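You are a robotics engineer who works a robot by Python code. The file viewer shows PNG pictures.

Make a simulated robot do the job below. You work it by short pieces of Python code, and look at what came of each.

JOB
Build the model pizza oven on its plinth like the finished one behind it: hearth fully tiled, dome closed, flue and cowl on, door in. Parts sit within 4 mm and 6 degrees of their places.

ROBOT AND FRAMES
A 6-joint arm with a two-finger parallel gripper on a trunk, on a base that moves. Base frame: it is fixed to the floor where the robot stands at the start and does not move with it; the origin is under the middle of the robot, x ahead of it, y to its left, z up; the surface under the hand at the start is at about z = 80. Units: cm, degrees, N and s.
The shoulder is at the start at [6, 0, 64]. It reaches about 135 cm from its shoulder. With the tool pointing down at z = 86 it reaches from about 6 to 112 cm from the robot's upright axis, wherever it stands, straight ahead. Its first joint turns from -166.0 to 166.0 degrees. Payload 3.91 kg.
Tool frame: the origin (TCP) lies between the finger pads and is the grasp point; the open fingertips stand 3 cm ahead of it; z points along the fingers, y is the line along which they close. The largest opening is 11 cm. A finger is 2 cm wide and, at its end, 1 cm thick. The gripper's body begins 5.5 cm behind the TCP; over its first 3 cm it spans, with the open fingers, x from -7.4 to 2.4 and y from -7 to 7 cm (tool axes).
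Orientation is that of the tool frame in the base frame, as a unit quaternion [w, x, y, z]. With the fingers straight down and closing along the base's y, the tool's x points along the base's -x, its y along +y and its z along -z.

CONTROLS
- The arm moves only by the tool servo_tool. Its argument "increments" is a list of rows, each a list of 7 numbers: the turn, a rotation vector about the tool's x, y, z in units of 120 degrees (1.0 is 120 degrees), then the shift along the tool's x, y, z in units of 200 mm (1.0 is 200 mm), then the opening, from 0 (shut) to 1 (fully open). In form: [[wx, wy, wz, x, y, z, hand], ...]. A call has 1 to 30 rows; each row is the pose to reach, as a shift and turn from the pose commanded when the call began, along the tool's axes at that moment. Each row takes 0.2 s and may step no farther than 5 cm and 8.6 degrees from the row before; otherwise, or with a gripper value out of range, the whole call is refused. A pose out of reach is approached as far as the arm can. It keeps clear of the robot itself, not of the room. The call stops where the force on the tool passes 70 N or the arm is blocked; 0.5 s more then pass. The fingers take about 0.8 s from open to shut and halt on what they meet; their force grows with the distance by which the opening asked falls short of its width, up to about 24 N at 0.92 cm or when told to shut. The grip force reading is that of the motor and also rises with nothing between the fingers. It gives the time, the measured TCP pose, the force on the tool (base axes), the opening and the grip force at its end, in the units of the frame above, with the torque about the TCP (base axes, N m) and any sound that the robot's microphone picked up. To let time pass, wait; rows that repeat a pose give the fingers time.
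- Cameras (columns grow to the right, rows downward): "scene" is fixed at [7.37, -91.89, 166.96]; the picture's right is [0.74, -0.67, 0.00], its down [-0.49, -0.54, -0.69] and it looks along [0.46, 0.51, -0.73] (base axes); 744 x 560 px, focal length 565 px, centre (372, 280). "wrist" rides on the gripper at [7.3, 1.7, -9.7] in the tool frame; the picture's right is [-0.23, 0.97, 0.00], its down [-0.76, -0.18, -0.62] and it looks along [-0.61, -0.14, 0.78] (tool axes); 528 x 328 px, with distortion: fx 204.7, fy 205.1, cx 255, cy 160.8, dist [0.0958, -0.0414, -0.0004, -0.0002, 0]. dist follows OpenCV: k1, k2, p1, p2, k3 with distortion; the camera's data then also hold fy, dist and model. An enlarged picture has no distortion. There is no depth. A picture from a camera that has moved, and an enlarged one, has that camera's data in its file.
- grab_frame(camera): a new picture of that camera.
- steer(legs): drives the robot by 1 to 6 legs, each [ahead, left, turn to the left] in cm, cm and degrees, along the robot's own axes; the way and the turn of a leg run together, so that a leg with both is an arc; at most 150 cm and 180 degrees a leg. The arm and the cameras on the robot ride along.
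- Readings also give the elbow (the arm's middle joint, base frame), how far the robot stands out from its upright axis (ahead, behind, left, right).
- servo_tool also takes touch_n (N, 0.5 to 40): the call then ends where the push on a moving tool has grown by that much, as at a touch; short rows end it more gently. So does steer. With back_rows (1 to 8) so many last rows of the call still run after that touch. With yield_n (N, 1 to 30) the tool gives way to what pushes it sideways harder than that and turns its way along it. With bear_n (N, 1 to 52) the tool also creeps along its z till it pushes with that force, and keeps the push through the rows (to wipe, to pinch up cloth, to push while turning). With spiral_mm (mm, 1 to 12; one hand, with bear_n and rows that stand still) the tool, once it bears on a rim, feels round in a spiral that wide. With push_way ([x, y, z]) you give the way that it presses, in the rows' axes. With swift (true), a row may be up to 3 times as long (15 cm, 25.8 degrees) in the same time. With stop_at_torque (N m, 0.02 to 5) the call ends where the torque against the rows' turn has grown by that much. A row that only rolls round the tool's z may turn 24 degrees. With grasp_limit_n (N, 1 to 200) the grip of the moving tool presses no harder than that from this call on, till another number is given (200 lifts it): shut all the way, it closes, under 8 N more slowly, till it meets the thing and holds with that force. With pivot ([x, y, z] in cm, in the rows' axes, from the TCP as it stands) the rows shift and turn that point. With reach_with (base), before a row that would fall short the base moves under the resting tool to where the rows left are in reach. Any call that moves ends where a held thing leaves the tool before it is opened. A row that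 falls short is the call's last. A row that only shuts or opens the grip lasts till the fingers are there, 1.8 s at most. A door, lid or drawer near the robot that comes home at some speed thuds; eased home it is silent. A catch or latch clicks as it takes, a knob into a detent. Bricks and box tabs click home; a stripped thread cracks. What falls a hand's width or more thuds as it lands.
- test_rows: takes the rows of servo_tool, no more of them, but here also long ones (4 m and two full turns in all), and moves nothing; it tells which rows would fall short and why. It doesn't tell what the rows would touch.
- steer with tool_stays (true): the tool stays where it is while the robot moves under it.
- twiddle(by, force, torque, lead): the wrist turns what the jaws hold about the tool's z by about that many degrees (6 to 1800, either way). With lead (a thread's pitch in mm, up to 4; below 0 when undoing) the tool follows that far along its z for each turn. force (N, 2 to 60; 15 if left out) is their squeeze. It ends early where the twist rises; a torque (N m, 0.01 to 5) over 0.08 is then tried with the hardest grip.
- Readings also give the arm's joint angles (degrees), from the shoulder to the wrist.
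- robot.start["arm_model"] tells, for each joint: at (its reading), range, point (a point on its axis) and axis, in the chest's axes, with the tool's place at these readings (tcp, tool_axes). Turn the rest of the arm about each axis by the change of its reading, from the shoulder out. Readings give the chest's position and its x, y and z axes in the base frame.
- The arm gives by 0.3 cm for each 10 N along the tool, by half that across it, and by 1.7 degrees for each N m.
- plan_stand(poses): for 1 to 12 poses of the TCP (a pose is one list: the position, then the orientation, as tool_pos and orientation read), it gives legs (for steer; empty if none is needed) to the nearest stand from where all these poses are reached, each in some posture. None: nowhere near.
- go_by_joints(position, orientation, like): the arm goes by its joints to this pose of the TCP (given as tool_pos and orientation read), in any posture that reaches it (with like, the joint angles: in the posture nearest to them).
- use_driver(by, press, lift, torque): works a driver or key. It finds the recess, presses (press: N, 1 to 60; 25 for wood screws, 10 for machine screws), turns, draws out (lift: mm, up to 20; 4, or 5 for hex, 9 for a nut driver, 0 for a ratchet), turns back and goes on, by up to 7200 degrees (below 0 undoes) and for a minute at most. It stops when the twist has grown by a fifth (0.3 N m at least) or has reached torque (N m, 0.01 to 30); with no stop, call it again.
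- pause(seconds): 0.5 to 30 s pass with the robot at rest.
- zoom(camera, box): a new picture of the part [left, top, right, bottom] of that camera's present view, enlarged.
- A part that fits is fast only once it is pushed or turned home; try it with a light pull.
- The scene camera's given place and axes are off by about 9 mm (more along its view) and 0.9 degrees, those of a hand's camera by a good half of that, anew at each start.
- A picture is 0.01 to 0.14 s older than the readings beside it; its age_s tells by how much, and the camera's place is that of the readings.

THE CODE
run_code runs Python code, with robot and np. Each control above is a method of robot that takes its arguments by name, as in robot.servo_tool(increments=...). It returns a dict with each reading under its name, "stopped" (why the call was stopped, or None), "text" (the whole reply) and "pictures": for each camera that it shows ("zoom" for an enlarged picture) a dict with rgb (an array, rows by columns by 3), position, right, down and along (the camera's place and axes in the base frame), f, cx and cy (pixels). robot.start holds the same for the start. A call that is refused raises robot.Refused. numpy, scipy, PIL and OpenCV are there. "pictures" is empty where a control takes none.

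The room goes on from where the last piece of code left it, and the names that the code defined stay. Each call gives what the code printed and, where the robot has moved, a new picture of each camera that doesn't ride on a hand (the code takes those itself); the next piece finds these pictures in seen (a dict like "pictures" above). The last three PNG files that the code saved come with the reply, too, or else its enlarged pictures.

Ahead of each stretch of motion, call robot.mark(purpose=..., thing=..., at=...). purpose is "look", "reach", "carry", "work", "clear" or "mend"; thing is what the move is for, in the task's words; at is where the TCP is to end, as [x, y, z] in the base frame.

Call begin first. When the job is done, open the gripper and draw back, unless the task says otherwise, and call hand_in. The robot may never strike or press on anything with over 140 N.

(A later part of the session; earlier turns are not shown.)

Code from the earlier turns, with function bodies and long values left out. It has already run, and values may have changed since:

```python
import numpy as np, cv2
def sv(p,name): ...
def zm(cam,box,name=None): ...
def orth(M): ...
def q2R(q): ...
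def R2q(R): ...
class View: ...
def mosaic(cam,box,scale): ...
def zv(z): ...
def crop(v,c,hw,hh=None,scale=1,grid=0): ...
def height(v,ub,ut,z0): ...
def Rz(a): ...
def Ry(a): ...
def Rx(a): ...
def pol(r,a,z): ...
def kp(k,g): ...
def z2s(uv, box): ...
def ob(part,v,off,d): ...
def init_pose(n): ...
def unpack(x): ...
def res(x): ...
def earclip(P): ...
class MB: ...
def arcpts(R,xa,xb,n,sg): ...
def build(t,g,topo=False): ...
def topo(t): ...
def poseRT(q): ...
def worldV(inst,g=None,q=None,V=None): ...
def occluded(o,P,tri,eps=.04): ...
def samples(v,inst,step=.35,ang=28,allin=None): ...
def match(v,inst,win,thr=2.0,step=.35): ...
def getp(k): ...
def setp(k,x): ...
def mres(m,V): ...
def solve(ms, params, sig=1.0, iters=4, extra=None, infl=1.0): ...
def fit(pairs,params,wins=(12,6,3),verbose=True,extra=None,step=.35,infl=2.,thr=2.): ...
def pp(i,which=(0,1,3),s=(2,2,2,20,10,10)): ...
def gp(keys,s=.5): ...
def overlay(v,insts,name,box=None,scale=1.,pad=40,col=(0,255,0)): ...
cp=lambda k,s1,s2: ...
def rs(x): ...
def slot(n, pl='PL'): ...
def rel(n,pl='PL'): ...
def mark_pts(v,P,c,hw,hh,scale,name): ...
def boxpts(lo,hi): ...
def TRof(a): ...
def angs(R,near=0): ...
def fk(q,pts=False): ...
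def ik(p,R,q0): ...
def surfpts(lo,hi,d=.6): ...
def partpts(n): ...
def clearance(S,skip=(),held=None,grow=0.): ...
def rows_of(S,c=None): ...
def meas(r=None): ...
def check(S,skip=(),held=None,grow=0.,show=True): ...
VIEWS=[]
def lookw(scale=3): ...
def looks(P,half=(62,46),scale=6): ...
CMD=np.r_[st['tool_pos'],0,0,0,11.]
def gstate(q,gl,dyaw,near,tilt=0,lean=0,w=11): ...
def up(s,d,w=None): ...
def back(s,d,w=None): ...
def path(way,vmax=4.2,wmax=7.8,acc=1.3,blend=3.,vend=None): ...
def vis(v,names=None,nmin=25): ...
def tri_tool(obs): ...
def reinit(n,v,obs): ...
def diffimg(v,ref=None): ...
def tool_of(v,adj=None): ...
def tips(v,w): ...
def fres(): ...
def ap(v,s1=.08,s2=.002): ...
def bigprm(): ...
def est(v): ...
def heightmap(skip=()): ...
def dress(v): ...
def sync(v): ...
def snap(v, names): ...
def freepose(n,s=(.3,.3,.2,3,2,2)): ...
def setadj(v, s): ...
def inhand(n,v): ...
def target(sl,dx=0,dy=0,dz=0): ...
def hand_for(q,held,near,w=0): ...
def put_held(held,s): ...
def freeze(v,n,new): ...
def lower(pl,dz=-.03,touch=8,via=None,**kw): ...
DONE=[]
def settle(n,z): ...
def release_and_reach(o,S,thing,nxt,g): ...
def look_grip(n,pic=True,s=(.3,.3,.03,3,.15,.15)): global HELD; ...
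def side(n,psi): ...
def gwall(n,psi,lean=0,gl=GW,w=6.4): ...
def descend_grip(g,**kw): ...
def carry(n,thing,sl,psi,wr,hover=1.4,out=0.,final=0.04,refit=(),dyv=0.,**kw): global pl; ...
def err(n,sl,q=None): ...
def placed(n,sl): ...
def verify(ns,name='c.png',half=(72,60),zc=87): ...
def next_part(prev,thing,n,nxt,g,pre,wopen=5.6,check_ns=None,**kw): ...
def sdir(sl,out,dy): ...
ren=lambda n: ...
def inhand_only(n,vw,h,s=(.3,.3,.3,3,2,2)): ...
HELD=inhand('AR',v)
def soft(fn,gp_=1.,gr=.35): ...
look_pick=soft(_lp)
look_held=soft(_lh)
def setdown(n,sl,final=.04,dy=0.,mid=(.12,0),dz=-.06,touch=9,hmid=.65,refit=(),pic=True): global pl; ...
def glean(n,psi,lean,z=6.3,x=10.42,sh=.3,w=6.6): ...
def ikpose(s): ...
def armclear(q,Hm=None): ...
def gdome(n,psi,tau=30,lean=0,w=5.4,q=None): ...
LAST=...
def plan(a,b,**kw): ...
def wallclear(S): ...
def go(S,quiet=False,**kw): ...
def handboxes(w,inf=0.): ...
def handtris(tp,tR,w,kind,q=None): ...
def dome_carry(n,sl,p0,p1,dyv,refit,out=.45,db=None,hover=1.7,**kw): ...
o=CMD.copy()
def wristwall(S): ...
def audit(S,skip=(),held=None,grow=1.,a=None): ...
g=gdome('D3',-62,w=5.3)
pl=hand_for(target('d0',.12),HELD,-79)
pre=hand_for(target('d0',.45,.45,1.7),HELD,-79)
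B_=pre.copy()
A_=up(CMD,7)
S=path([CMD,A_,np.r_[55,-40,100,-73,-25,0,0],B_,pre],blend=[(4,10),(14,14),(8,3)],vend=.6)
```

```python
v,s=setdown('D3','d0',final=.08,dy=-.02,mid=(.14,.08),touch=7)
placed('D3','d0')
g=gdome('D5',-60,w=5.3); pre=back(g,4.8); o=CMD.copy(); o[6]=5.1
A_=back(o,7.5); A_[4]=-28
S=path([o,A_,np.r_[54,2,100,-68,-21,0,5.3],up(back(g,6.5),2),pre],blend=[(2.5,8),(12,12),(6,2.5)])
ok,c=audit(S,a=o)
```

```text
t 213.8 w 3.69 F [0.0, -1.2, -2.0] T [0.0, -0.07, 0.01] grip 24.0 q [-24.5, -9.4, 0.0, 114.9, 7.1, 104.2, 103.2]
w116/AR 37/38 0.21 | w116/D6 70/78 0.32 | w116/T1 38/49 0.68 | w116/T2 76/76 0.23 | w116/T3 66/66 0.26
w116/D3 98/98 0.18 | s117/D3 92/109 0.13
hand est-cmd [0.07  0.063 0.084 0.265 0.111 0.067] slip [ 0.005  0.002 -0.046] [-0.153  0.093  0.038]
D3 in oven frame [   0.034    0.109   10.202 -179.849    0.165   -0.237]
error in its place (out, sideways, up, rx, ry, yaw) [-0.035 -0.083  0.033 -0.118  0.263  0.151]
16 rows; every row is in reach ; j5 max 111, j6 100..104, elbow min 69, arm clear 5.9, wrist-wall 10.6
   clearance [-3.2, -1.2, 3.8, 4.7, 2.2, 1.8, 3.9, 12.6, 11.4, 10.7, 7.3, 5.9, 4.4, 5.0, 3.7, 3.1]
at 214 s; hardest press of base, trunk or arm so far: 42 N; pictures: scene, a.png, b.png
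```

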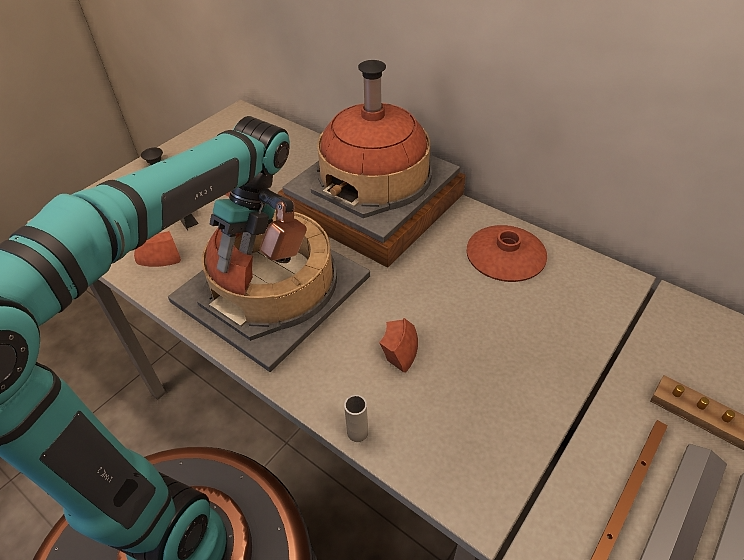

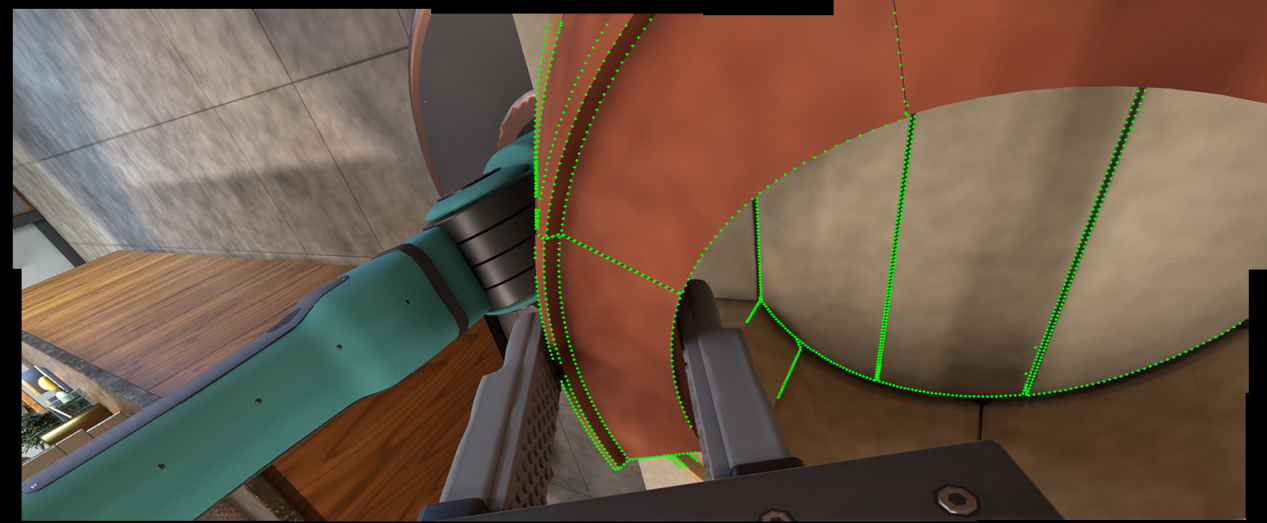

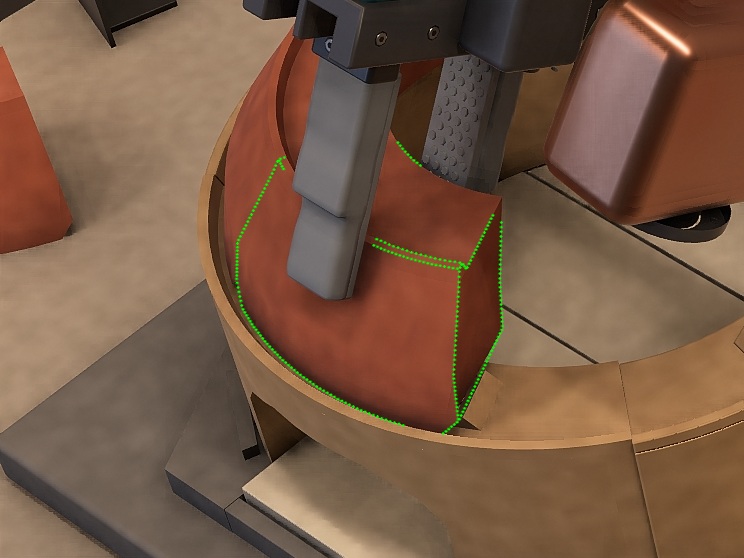

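```python
A_=back(o,8.5); A_[4]=-26
S=path([o,A_,np.r_[53,0,102.5,-68,-18,0,5.3],up(back(g,6.5),2),pre],blend=[(3,8),(12,12),(6,2.5)])
ok,c=audit(S,a=o)
if ok and c[2:].min()>2:
    r=release_and_reach(o,S,'dome piece','dome piece',g)
    v,s=look_pick('D5'); verify(['D1','D6','D3'],name=None,zc=90);
```

```text
16 rows; every row is in reach ; j5 max 111, j6 100..104, elbow min 69, arm clear 5.9, wrist-wall 10.6
   clearance [-3.1, -1.1, 4.2, 5.9, 3.7, 3.5, 5.5, 14.3, 13.0, 11.8, 8.0, 6.3, 4.6, 5.1, 3.7, 3.1]
t 218.0 w 5.29 F [-0.5, 0.4, -0.8] T [0.02, -0.01, 0.01] grip 0.1 q [-41.3, 29.4, 0.0, 71.2, 5.3, 108.6, 100.6]
w119/AR 52/53 0.30 | w119/D3 33/33 0.54 | w119/D5 168/172 0.17 | w119/D6 60/70 0.46 | w119/D7 167/182 0.26 | w119/PL 170/179 0.35 | w119/W2 94/104 0.27 | w119/W5 36/49 0.16 | w119/DR 99/136 1.06
hand est-cmd [-0.024  0.034  0.263 -0.061  0.131  0.036] part moved [-0.005  0.009  0.    -0.012  0.     0.   ]
   D1 d-2 [ 0.112 -0.009  0.005 -0.096]
   D6 d-1 [ 0.051 -0.082  0.001  0.009]
   D3 d0 [-0.034 -0.097  0.002  0.156]
at 218 s; hardest press of base, trunk or arm so far: 42 N; pictures: scene, a.png, b.png
```

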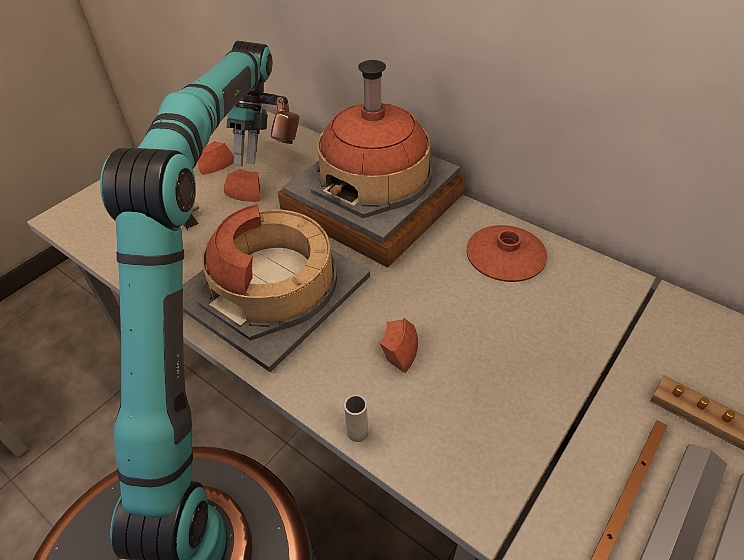

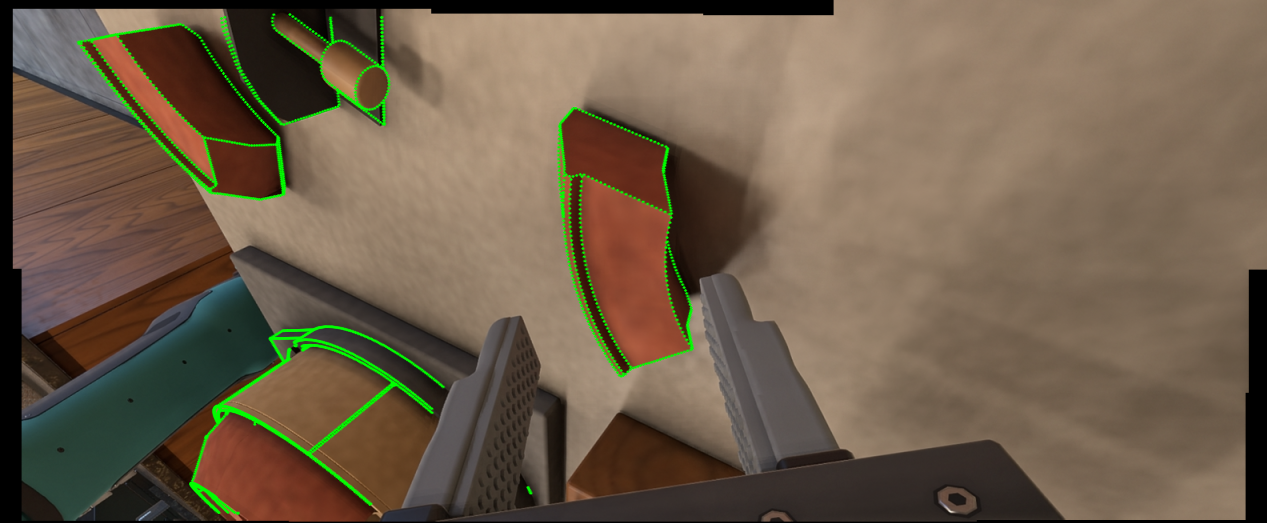

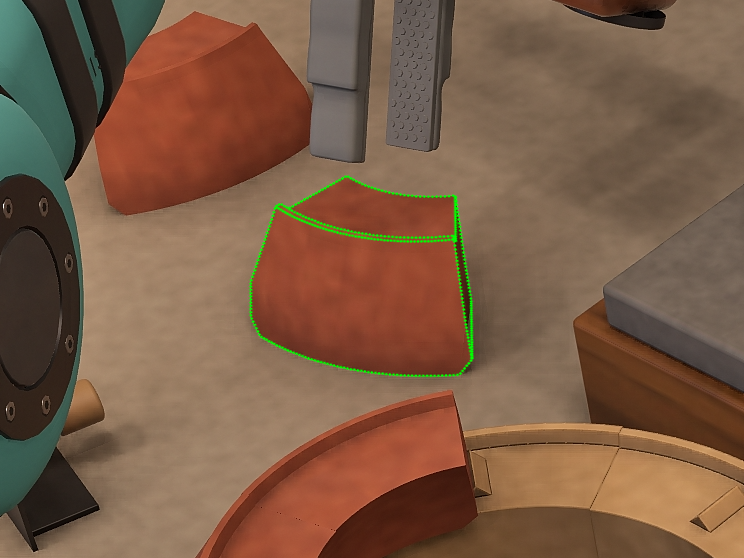

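```python
def dome_carry(n,sl,p0,p1,vias,lift=8,tiltA=-28,hB=5.,out=.45,dyv=.45,db=(.2,.4),refit=(),grip=True):
    global pl,S
    if grip:
        g=gdome(n,p0,w=5.3); r=descend_grip(g); v=look_grip(n,s=(.3,.3,.15,3,2,2),pic=False)
    if not 3.4<LAST['width']<3.9: print('unexpected width'); return None,None
    pl=hand_for(target(sl,.12),HELD,p1); pre=hand_for(target(sl,out,dyv,1.7),HELD,p1)
    B_=pre.copy(); B_[:3]+=sdir(sl,*db)*hB; A_=up(CMD,lift); A_[4]=tiltA
    S=path([CMD,A_]+[np.r_[x,0,0] for x in vias]+[B_,pre],blend=[(4,10)]+[(12,12)]*len(vias)+[(8,3.5)],vend=.6)
    ok,c=audit(S,skip=[n],held=HELD)
    if not(ok and c[1:-3].min()>1.8): print('not moving'); return None,None
    robot.mark(purpose='carry',thing='dome piece',at=pl[:3].round(1).tolist())
    r=go(S)
    if r['stopped']: return None,None
    v,s=look_held(n,half=(62,46),refit=refit); print(err(n,sl)); return v,s
v,s=dome_carry('D5','d1',-60,-28,[[54,-4,104,-47,-18]],lift=10,tiltA=-25,hB=5.5)
```

```text
t 221.0 w 3.72 F [-0.3, 0.0, 0.1] T [0.04, 0.04, 0.0] grip 24.3 q [-41.5, 27.8, 0.0, 78.8, 5.3, 102.9, 100.2]
w121/AR 65/68 1.09 | w121/D5 131/135 0.14 | w121/D7 125/134 0.40 | w121/PL 169/185 0.27 | w121/W2 86/94 0.35 | w121/DR 90/132 0.77
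hand est-cmd [-0.001 -0.069 -0.157 -0.033 -0.131 -0.053] part moved [-0.057  0.022  0.042  0.058  0.201 -0.225] origin in hand [0.112 8.711 0.61 ]
19 rows; every row is in reach ; j5 max 107, j6 52..101, elbow min 75, arm clear 7.3, wrist-wall 13.3
   clearance [0.9, 2.8, 6.0, 9.4, 10.8, 12.9, 6.9, 7.2, 2.6, 2.6, 3.3, 11.8, 3.0, 3.2, 5.5, 3.8, -0.5, -2.3, -2.7]
t 225.8 w 3.72 F [-0.2, 0.5, -2.0] T [0.04, -0.02, 0.03] grip 24.0 q [-26.9, -10.3, 0.0, 114.2, -17.5, 100.9, 54.7]
w122/D3 62/64 0.34 | w122/PL 24/28 0.48 | w122/T1 73/73 0.44 | w122/T2 82/84 0.30 | w122/T3 36/37 0.19 | w122/W1 37/46 0.57 | w122/W3 55/64 0.35
w122/D5 118/122 0.23 | s123/D5 111/113 0.24
hand est-cmd [ 0.077  0.079 -0.135  0.033 -0.017  0.044] slip [-0.03  -0.005  0.079] [ 0.296 -0.14  -0.014]
D5 in oven frame [   0.152   -0.62    11.623 -128.478   -0.312    0.081]
[ 0.39   0.521  1.55   0.075 -0.314  0.093]
at 226 s; hardest press of base, trunk or arm so far: 42 N; pictures: scene, a.png, b.png
```

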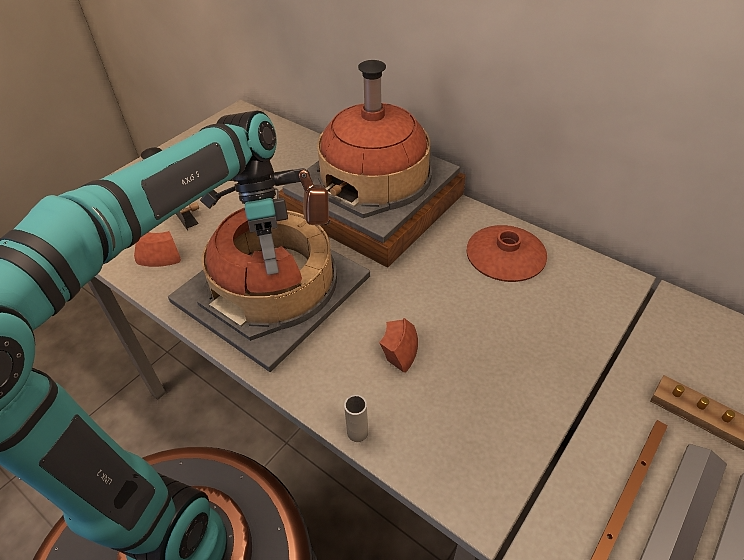

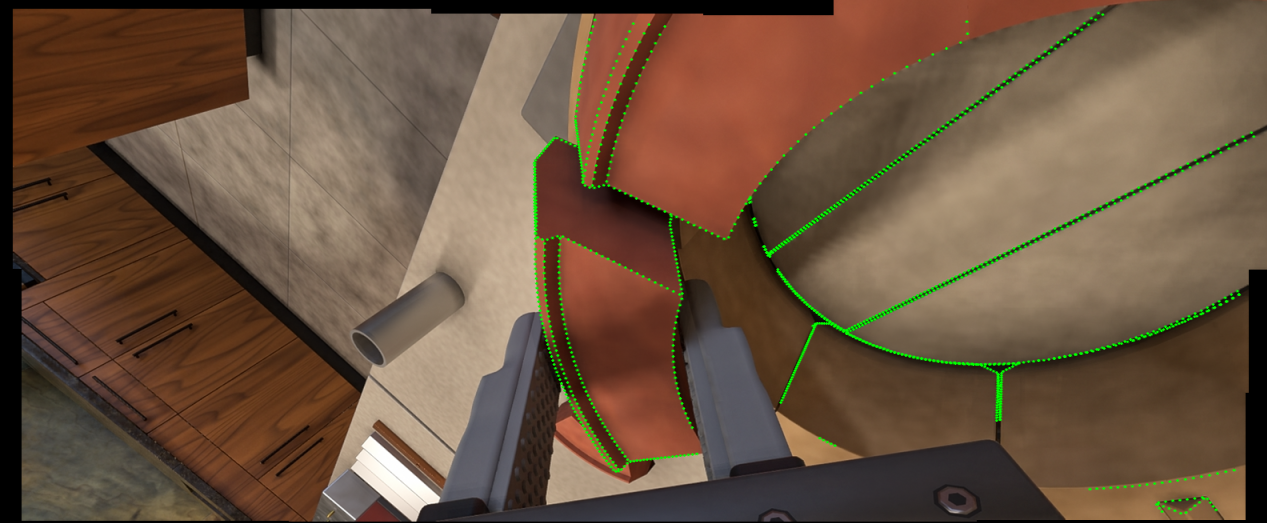

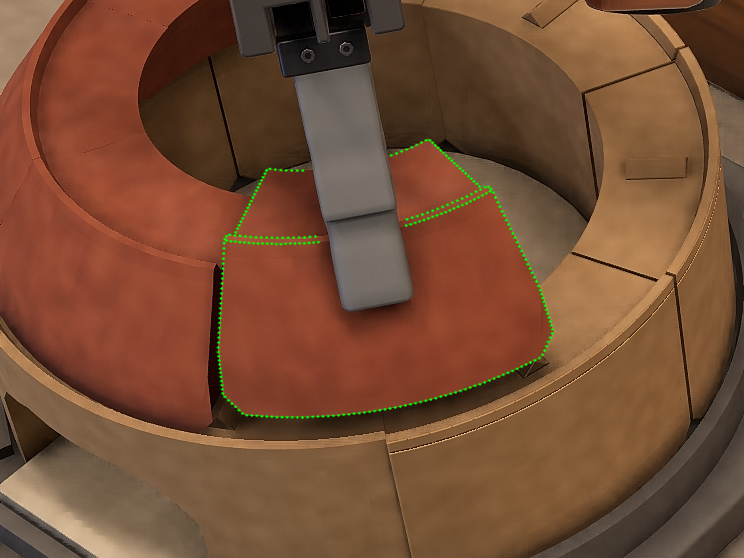

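```python
def dome_next(prev,sl,n,psi,vias,bk=8.5,tiltA=-26,hB=2.,chk=None):
    global S
    placed(prev,sl); g=gdome(n,psi,w=5.3); pre=back(g,4.8); o=CMD.copy(); o[6]=5.1
    A_=back(o,bk); A_[4]=tiltA
    S=path([o,A_]+[np.r_[x,0,5.3] for x in vias]+[up(back(g,6.5),hB),pre],blend=[(3,8)]+[(12,12)]*len(vias)+[(6,2.5)])
    ok,c=audit(S,a=o)
    if not(ok and c[2:].min()>2): print('not moving'); return None,None
    r=release_and_reach(o,S,'dome piece','dome piece',g)
    if r['stopped']: return None,None
    v,s=look_pick(n); verify([k for k in DONE if k[0]=='D'],name=None,zc=90); return v,s
v,s=setdown('D5','d1',final=.14,dy=0,mid=(.18,.08),touch=7,pic=False)
e=err('D5','d1')
if np.abs(e[:3]).max()<.22: v,s=dome_next('D5','d1','D7',-40,[[36,3,103,-36,-22]],hB=3)
```

```text
t 227.9 w 3.72 F [1.8, 2.2, 1.7] T [0.02, -0.05, -0.01] grip 24.5 q [-27.6, -10.1, 0.0, 115.6, -17.0, 99.5, 56.0]
w124/D3 78/79 0.45 | w124/PL 21/30 0.52 | w124/T1 75/75 0.36 | w124/T2 81/81 0.30 | w124/T3 34/34 0.19
w124/D5 104/106 0.14 | s125/D5 95/98 0.22
hand est-cmd [ 0.039  0.14   0.051 -0.084 -0.186 -0.083] slip [ 0.02   0.006 -0.044] [-0.111 -0.006 -0.076]
D5 in oven frame [  -0.023    0.035   10.127 -128.544   -0.084    0.001]
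error in its place (out, sideways, up, rx, ry, yaw) [-0.013 -0.035  0.015  0.038 -0.075  0.027]
15 rows; every row is in reach ; j5 max 106, j6 56..95, elbow min 97, arm clear 12.6, wrist-wall 39.5
   clearance [-3.2, -1.2, 3.9, 5.9, 3.7, 3.4, 6.3, 10.3, 10.9, 10.6, 7.7, 7.3, 5.1, 3.7, 3.1]
t 232.7 w 5.27 F [-0.5, 0.1, -0.8] T [0.02, 0.01, 0.02] grip 0.0 q [-56.5, 8.2, 0.0, 102.1, 2.7, 99.3, 95.5]
w127/D7 166/171 0.18 | w127/DR 79/137 0.67
hand est-cmd [-0.165 -0.127  0.015 -0.077  0.177 -0.229] part moved [-0.01   0.011  0.     0.084  0.     0.   ]
   D1 d-2 [ 0.109 -0.007  0.007 -0.099]
   D6 d-1 [ 0.05  -0.063  0.     0.094]
   D3 d0 [-0.032 -0.105  0.003  0.053]
   D5 d1 [-0.03   0.002 -0.003  0.026]
at 233 s; hardest press of base, trunk or arm so far: 42 N; pictures: scene, a.png, b.png
```

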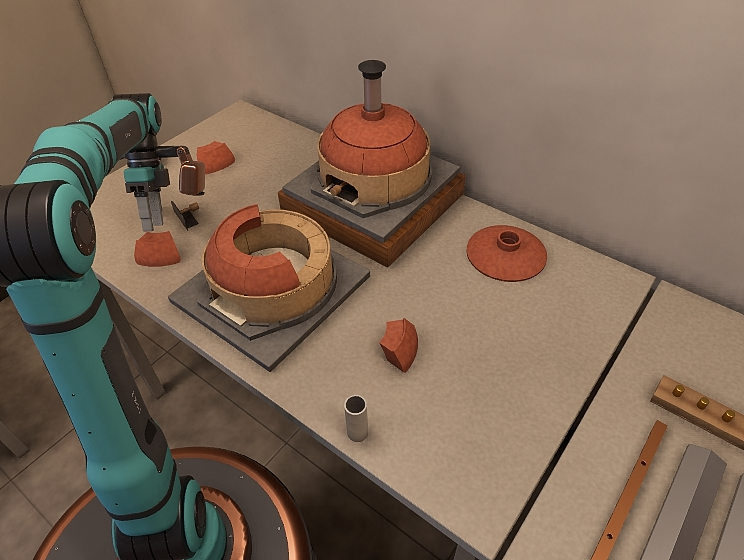

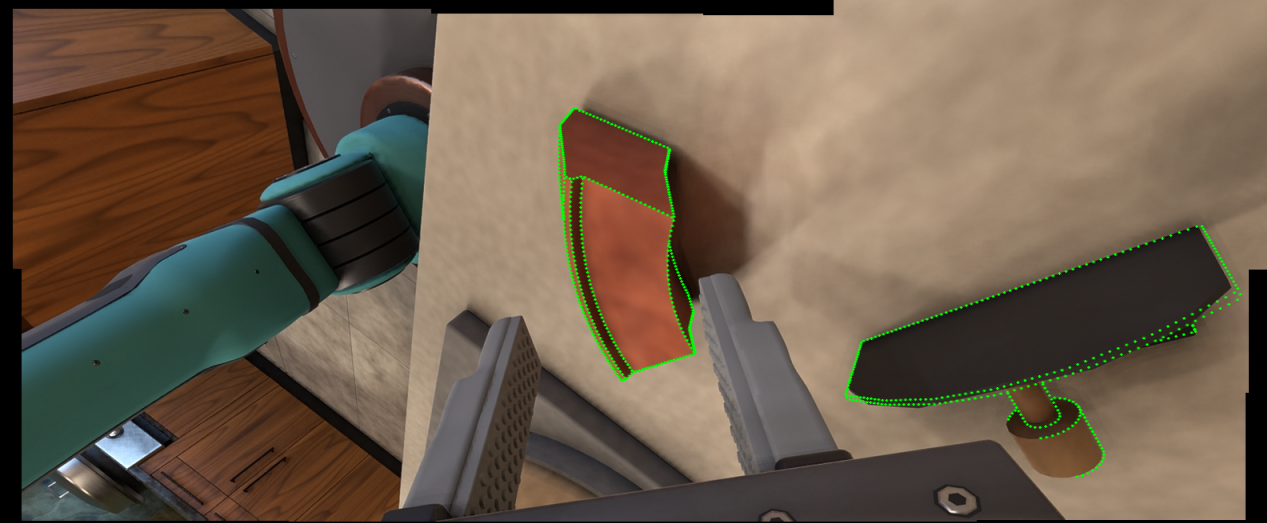

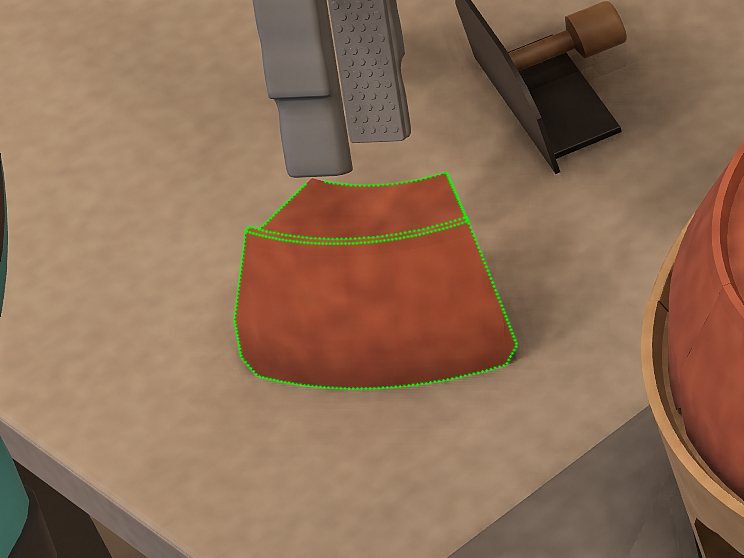

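```python
vDoor=[VIEWS[119],VIEWS[127]]
v,s=dome_carry('D7','d2',-40,23,[[39,-6,105,-15,-24]],lift=13,tiltA=-27,hB=6.5,db=(.15,.35))
```

```text
t 235.2 w 3.71 F [-0.5, 0.0, 1.4] T [0.03, 0.04, 0.02] grip 23.9 q [-56.5, 7.6, 0.0, 107.7, 2.9, 94.5, 95.0]
w129/D7 133/136 0.14
hand est-cmd [ 0.003 -0.001 -0.018  0.008  0.     0.014] part moved [-0.095  0.04   0.103 -0.101 -0.038 -0.159] origin in hand [0.1   8.724 0.713]
18 rows; every row is in reach ; j5 max 107, j6 8..95, elbow min 99, arm clear 12.7, wrist-wall 40.7
   clearance [0.9, 2.9, 6.3, 10.4, 13.5, 10.9, 5.2, 3.1, 3.7, 4.4, 5.0, 4.1, 3.4, 6.0, 4.0, -0.8, -2.3, -2.7]
t 239.4 w 3.69 F [-0.3, -0.5, -2.1] T [0.04, 0.01, -0.01] grip 24.4 q [-28.6, -11.9, 0.0, 115.5, -30.3, 80.5, 10.8]
w130/D5 57/65 0.65 | w130/PL 26/47 1.37 | w130/T1 99/99 0.23 | w130/T2 76/76 0.26 | w130/W1 51/57 0.74 | w130/W3 44/48 0.40
w130/D7 118/123 0.20 | s131/D7 116/117 0.23
hand est-cmd [ 0.078  0.144 -0.177 -0.197 -0.041  0.046] slip [-0.066 -0.016  0.069] [ 0.028 -0.222  0.127]
D7 in oven frame [  0.741  -0.242  11.591 -77.361   0.022  -0.226]
[ 0.4    0.632  1.477  0.216 -0.07  -0.219]
at 239 s; hardest press of base, trunk or arm so far: 42 N; pictures: scene, a.png, b.png
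```

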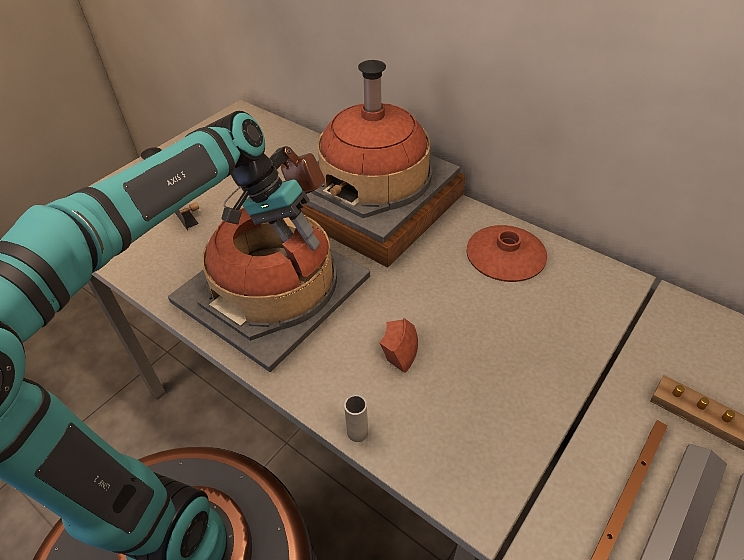

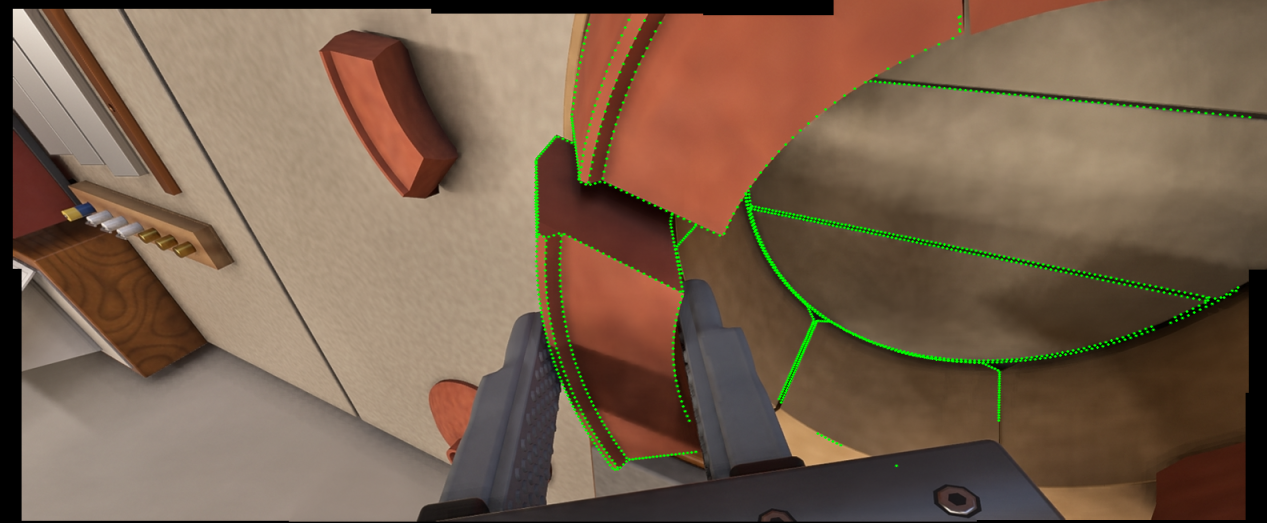

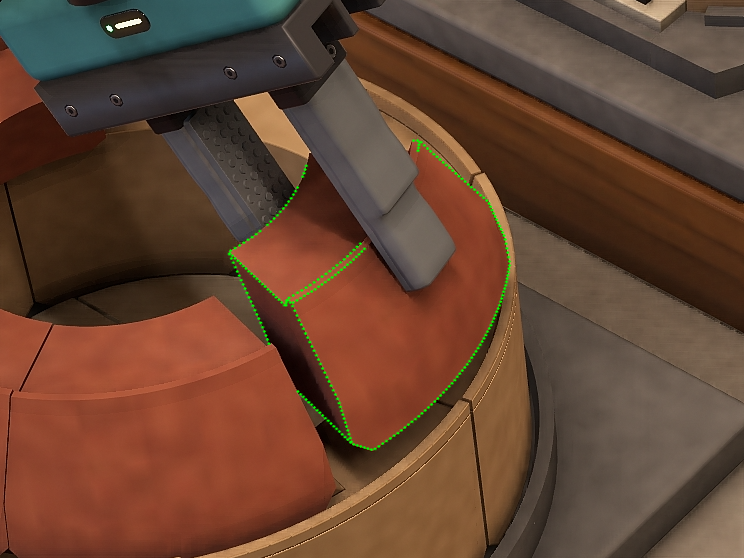

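```python
v,s=setdown('D7','d2',final=.11,dy=-.01,mid=(.16,.08),touch=7,pic=False)
e=err('D7','d2')
if np.abs(e[:3]).max()<.22: v,s=dome_next('D7','d2','D4',-6,[[52,6,102,6,-20]],hB=1)
```

```text
t 241.4 w 3.69 F [0.1, 1.5, -1.5] T [0.02, 0.03, 0.0] grip 23.5 q [-29.0, -12.3, 0.0, 117.4, -30.4, 79.4, 11.8]
w132/D5 79/82 0.24 | w132/PL 28/46 1.30 | w132/T1 93/97 0.43 | w132/T2 70/71 0.31
w132/D7 103/108 0.18 | s133/D7 81/84 0.28
hand est-cmd [-0.005 -0.039  0.012 -0.142  0.185 -0.298] slip [ 0.03   0.018 -0.016] [ 0.306 -0.029 -0.014]
D7 in oven frame [ -0.014  -0.109  10.105 -77.108   0.     -0.301]
error in its place (out, sideways, up, rx, ry, yaw) [ 0.103 -0.032 -0.     0.276 -0.119  0.035]
20 rows; every row is in reach ; j5 max 115, j6 11..57, elbow min 49, arm clear 3.3, wrist-wall 16.3
   clearance [-3.2, -1.2, 3.7, 5.8, 3.5, 3.1, 5.4, 8.1, 17.5, 16.8, 16.0, 14.9, 13.6, 12.2, 6.3, 4.5, 3.7, 5.0, 3.7, 3.1]
not moving
at 241 s; hardest press of base, trunk or arm so far: 42 N; pictures: scene, 1200_zoom.png, 1201_zoom.png, 1202_zoom.png
```

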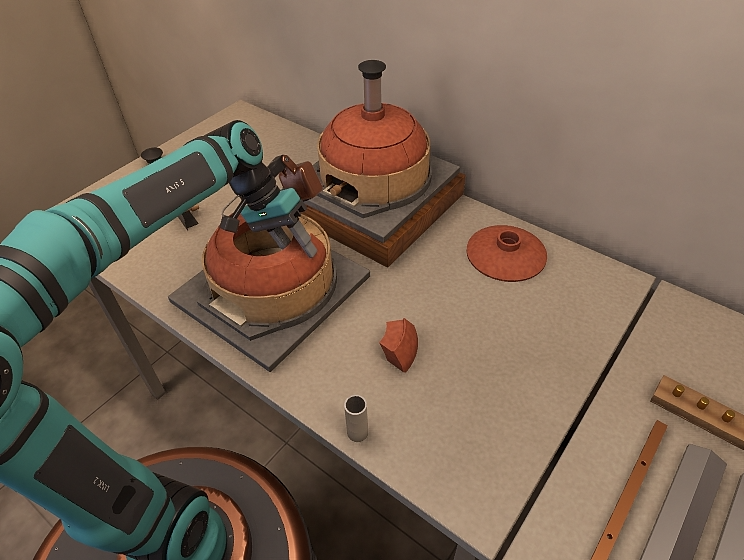

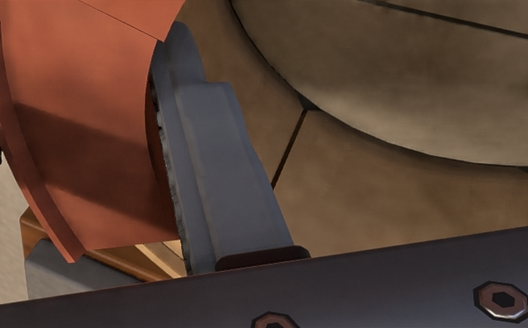

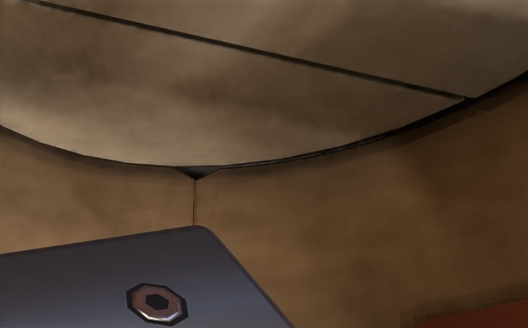

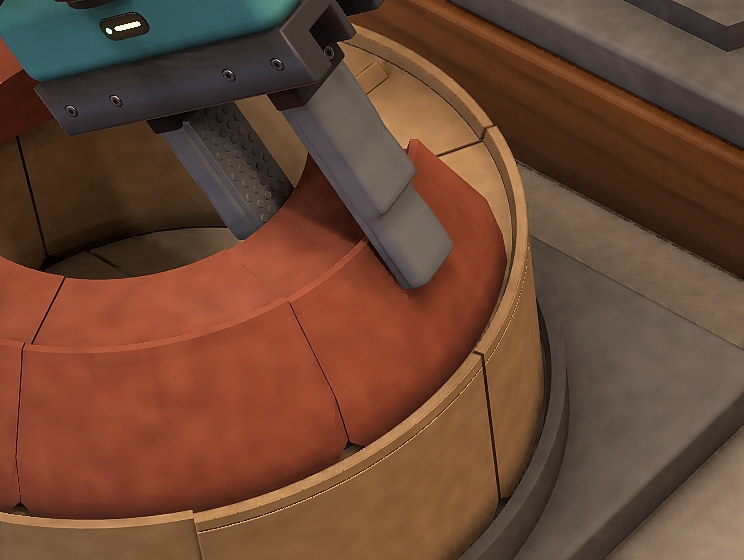

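```python
g=gdome('D4',-6,w=5.3); pre=back(g,4.0); o=CMD.copy(); o[6]=5.1
A_=back(o,8.5); A_[4]=-26; B_=up(back(g,4.4),4); B_[4]=-24
S=path([o,A_,np.r_[52,6,102,6,-18,0,5.3],B_,pre],blend=[(3,8),(12,12),(6,2.5)])
ok,c=audit(S,a=o)
if ok and c[2:-2].min()>2:
    r=release_and_reach(o,S,'dome piece','dome piece',g)
    v,s=look_pick('D4'); verify([k for k in DONE if k[0]=='D'],name=None,zc=90);
```

```text
20 rows; every row is in reach ; j5 max 112, j6 11..57, elbow min 51, arm clear 3.6, wrist-wall 16.5
   clearance [-3.2, -1.2, 3.8, 5.8, 3.5, 3.1, 5.3, 8.1, 17.5, 17.0, 16.1, 15.1, 13.9, 11.8, 6.4, 5.5, 4.0, 4.3, 0.8, 0.2]
t 246.5 w 5.24 F [0.0, -0.6, -0.9] T [-0.03, -0.03, -0.01] grip 0.0 q [-54.9, 40.8, 0.0, 52.8, -15.5, 111.8, 57.4]
w135/D4 162/167 0.15 | w135/PL 197/204 0.13 | w135/W1 123/137 0.37 | w135/W3 50/50 0.51 | w135/W5 41/61 0.55
hand est-cmd [-0.129 -0.252  0.082  0.328  0.322  0.19 ] part moved [ 0.016 -0.013  0.    -0.126  0.     0.   ]
   D1 d-2 [ 0.107 -0.007  0.009 -0.101]
   D6 d-1 [ 0.051 -0.053 -0.001  0.191]
   D3 d0 [-0.031 -0.105  0.005  0.028]
   D5 d1 [-0.03   0.005 -0.003  0.074]
   D7 d2 [ 0.099 -0.032 -0.    -0.202]
at 246 s; hardest press of base, trunk or arm so far: 42 N; pictures: scene, a.png, b.png
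```

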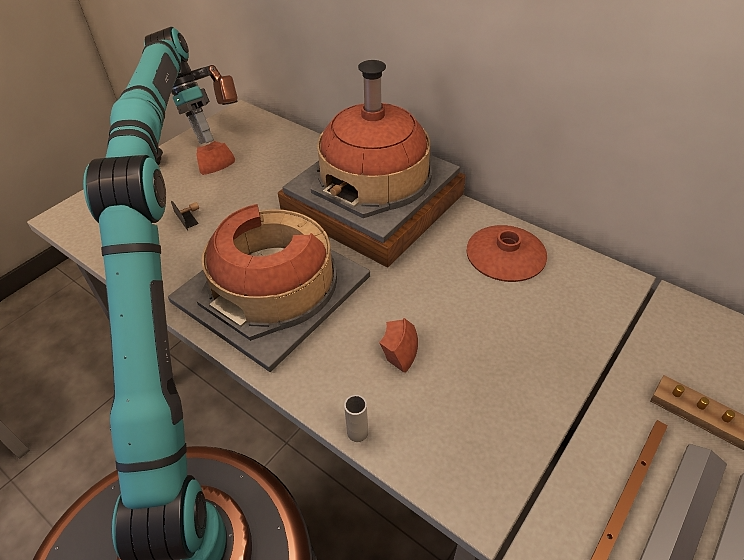

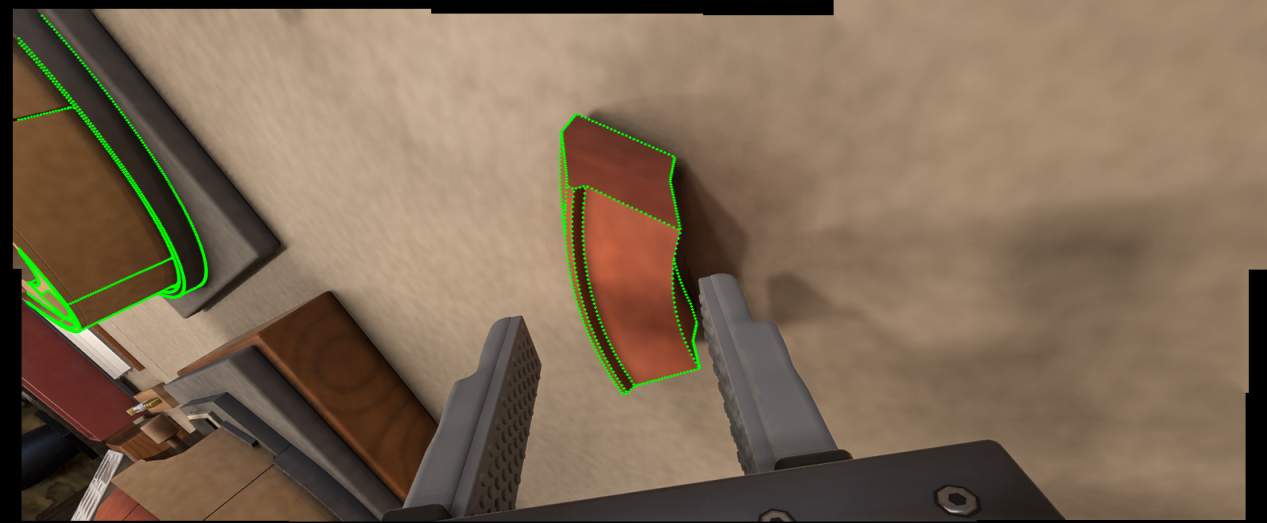

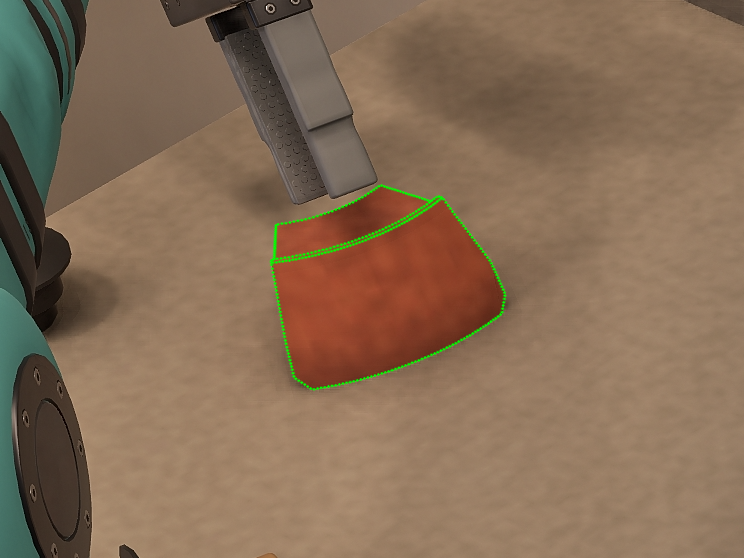

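```python
v,s=dome_carry('D4','d3',-6,75,[[54,2,104,35,-21]],lift=7,tiltA=-26,hB=6.5,db=(.15,.35))
```

```text
t 248.8 w 3.67 F [-0.8, -0.1, -0.4] T [-0.07, 0.07, -0.01] grip 24.3 q [-54.3, 39.1, 0.0, 59.5, -15.1, 107.0, 58.7]
w137/D4 134/135 0.10 | w137/PL 172/176 0.11 | w137/W1 43/49 0.25
hand est-cmd [-0.048 -0.007 -0.062  0.005  0.198  0.21 ] part moved [-0.069 -0.053  0.047  0.089  0.52  -0.076] origin in hand [0.012 8.713 0.762]
20 rows; every row is in reach ; j5 max 108, j6 -38..58, elbow min 58, arm clear 4.5, wrist-wall 17.1
   clearance [0.8, 2.7, 5.6, 8.1, 9.9, 11.5, 13.0, 14.5, 15.8, 10.9, 9.8, 7.5, 7.6, 7.6, 7.1, 5.8, 3.9, -1.3, -2.3, -2.9]
t 253.2 w 3.67 F [-0.5, -0.2, -2.1] T [0.0, 0.03, 0.02] grip 23.6 q [-28.5, -14.4, 0.0, 117.3, -24.6, 56.7, -37.0]
w138/D7 62/64 0.27 | w138/PL 45/47 0.70 | w138/T1 2/73 2.01 | w138/T2 54/93 1.21 | w138/W1 40/49 0.97 | w138/W5 17/38 1.60
w138/D4 119/125 0.18 | s139/D4 116/121 0.14
hand est-cmd [ 0.001  0.176  0.063 -0.098  0.029 -0.082] slip [ 0.013  0.003 -0.025] [-0.095 -0.015 -0.086]
D4 in oven frame [  0.619   0.391  11.911 -25.689   0.072   0.109]
[0.388 0.625 1.765 0.041 0.124 0.025]
at 253 s; hardest press of base, trunk or arm so far: 42 N; pictures: scene, a.png, b.png
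```

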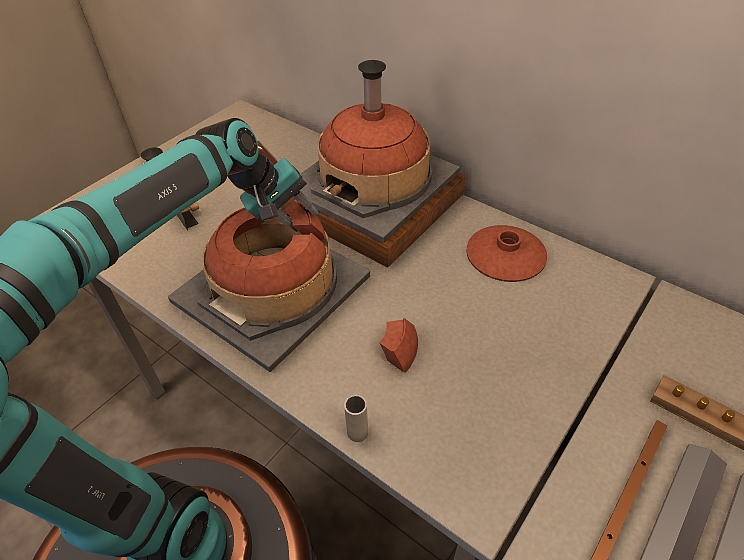

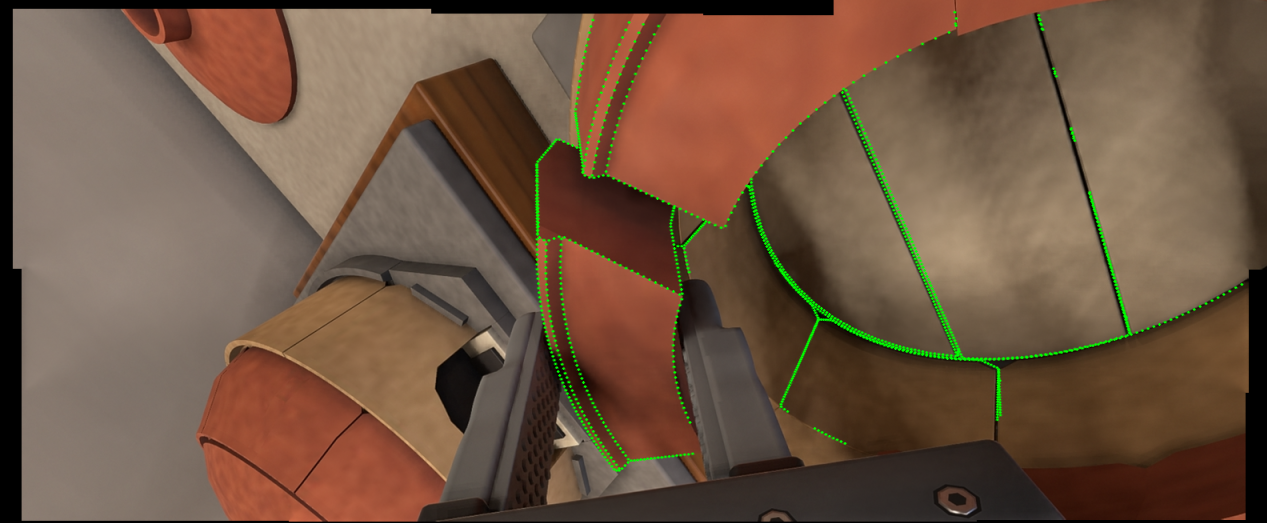

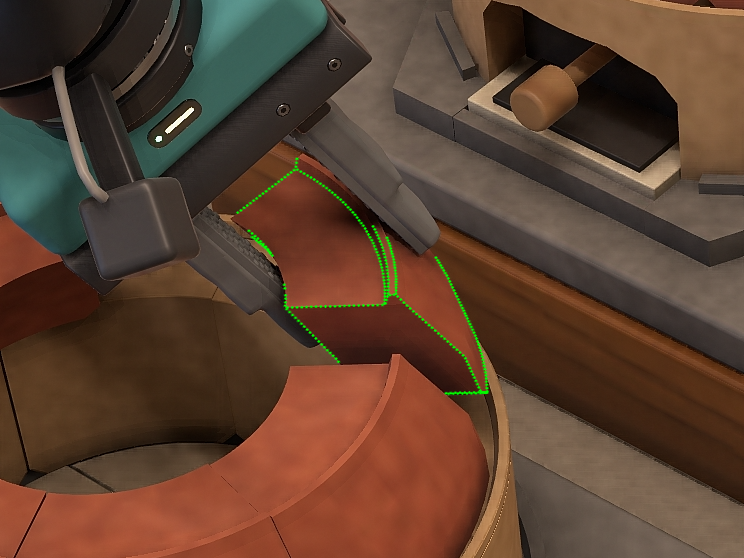

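```python
v,s=setdown('D4','d3',final=.11,dy=-.04,mid=(.16,.06),touch=7,pic=False)
e=err('D4','d3')
if np.abs(e[:3]).max()<.22: v,s=dome_next('D4','d3','D2',32,[[49,-36,102.5,48,-28]],hB=3,tiltA=-30)
```

```text
t 255.2 w 3.67 F [-2.2, 2.1, 0.9] T [0.01, 0.05, -0.07] grip 24.1 q [-28.0, -14.7, 0.0, 119.4, -24.9, 55.0, -36.6]
w140/D7 77/80 0.20 | w140/PL 28/42 0.35 | w140/T1 65/65 0.31 | w140/T2 109/110 0.40 | w140/T3 34/38 0.33
w140/D4 99/106 0.21 | s141/D4 101/103 0.19
hand est-cmd [-0.004 -0.018  0.093  0.243  0.352  0.244] slip [-0.041 -0.01   0.074] [ 0.234 -0.151  0.087]
D4 in oven frame [  0.091  -0.1    10.144 -25.592  -0.005   0.124]
error in its place (out, sideways, up, rx, ry, yaw) [ 0.126 -0.03  -0.001 -0.037  0.118  0.122]
14 rows; every row is in reach ; j5 max 67, j6 -37..-15, elbow min 115, arm clear 7.5, wrist-wall 45.6
   clearance [-3.2, -1.4, 3.5, 3.3, 3.1, 3.0, 5.8, 7.1, 9.9, 9.6, 6.8, 4.9, 3.6, 3.1]
t 259.5 w 5.19 F [-0.1, -0.4, 0.3] T [-0.03, 0.02, -0.02] grip 0.1 q [-2.5, -14.5, 0.0, 125.6, -31.0, 57.0, -15.4]
w143/D2 167/173 0.13
hand est-cmd [ 0.158  0.051 -0.011  0.043  0.194 -0.032] part moved [-0.006 -0.003  0.     0.026  0.     0.   ]
   D1 d-2 [ 0.109 -0.007  0.009 -0.031]
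at 259 s; hardest press of base, trunk or arm so far: 42 N; pictures: scene, a.png, b.png
```

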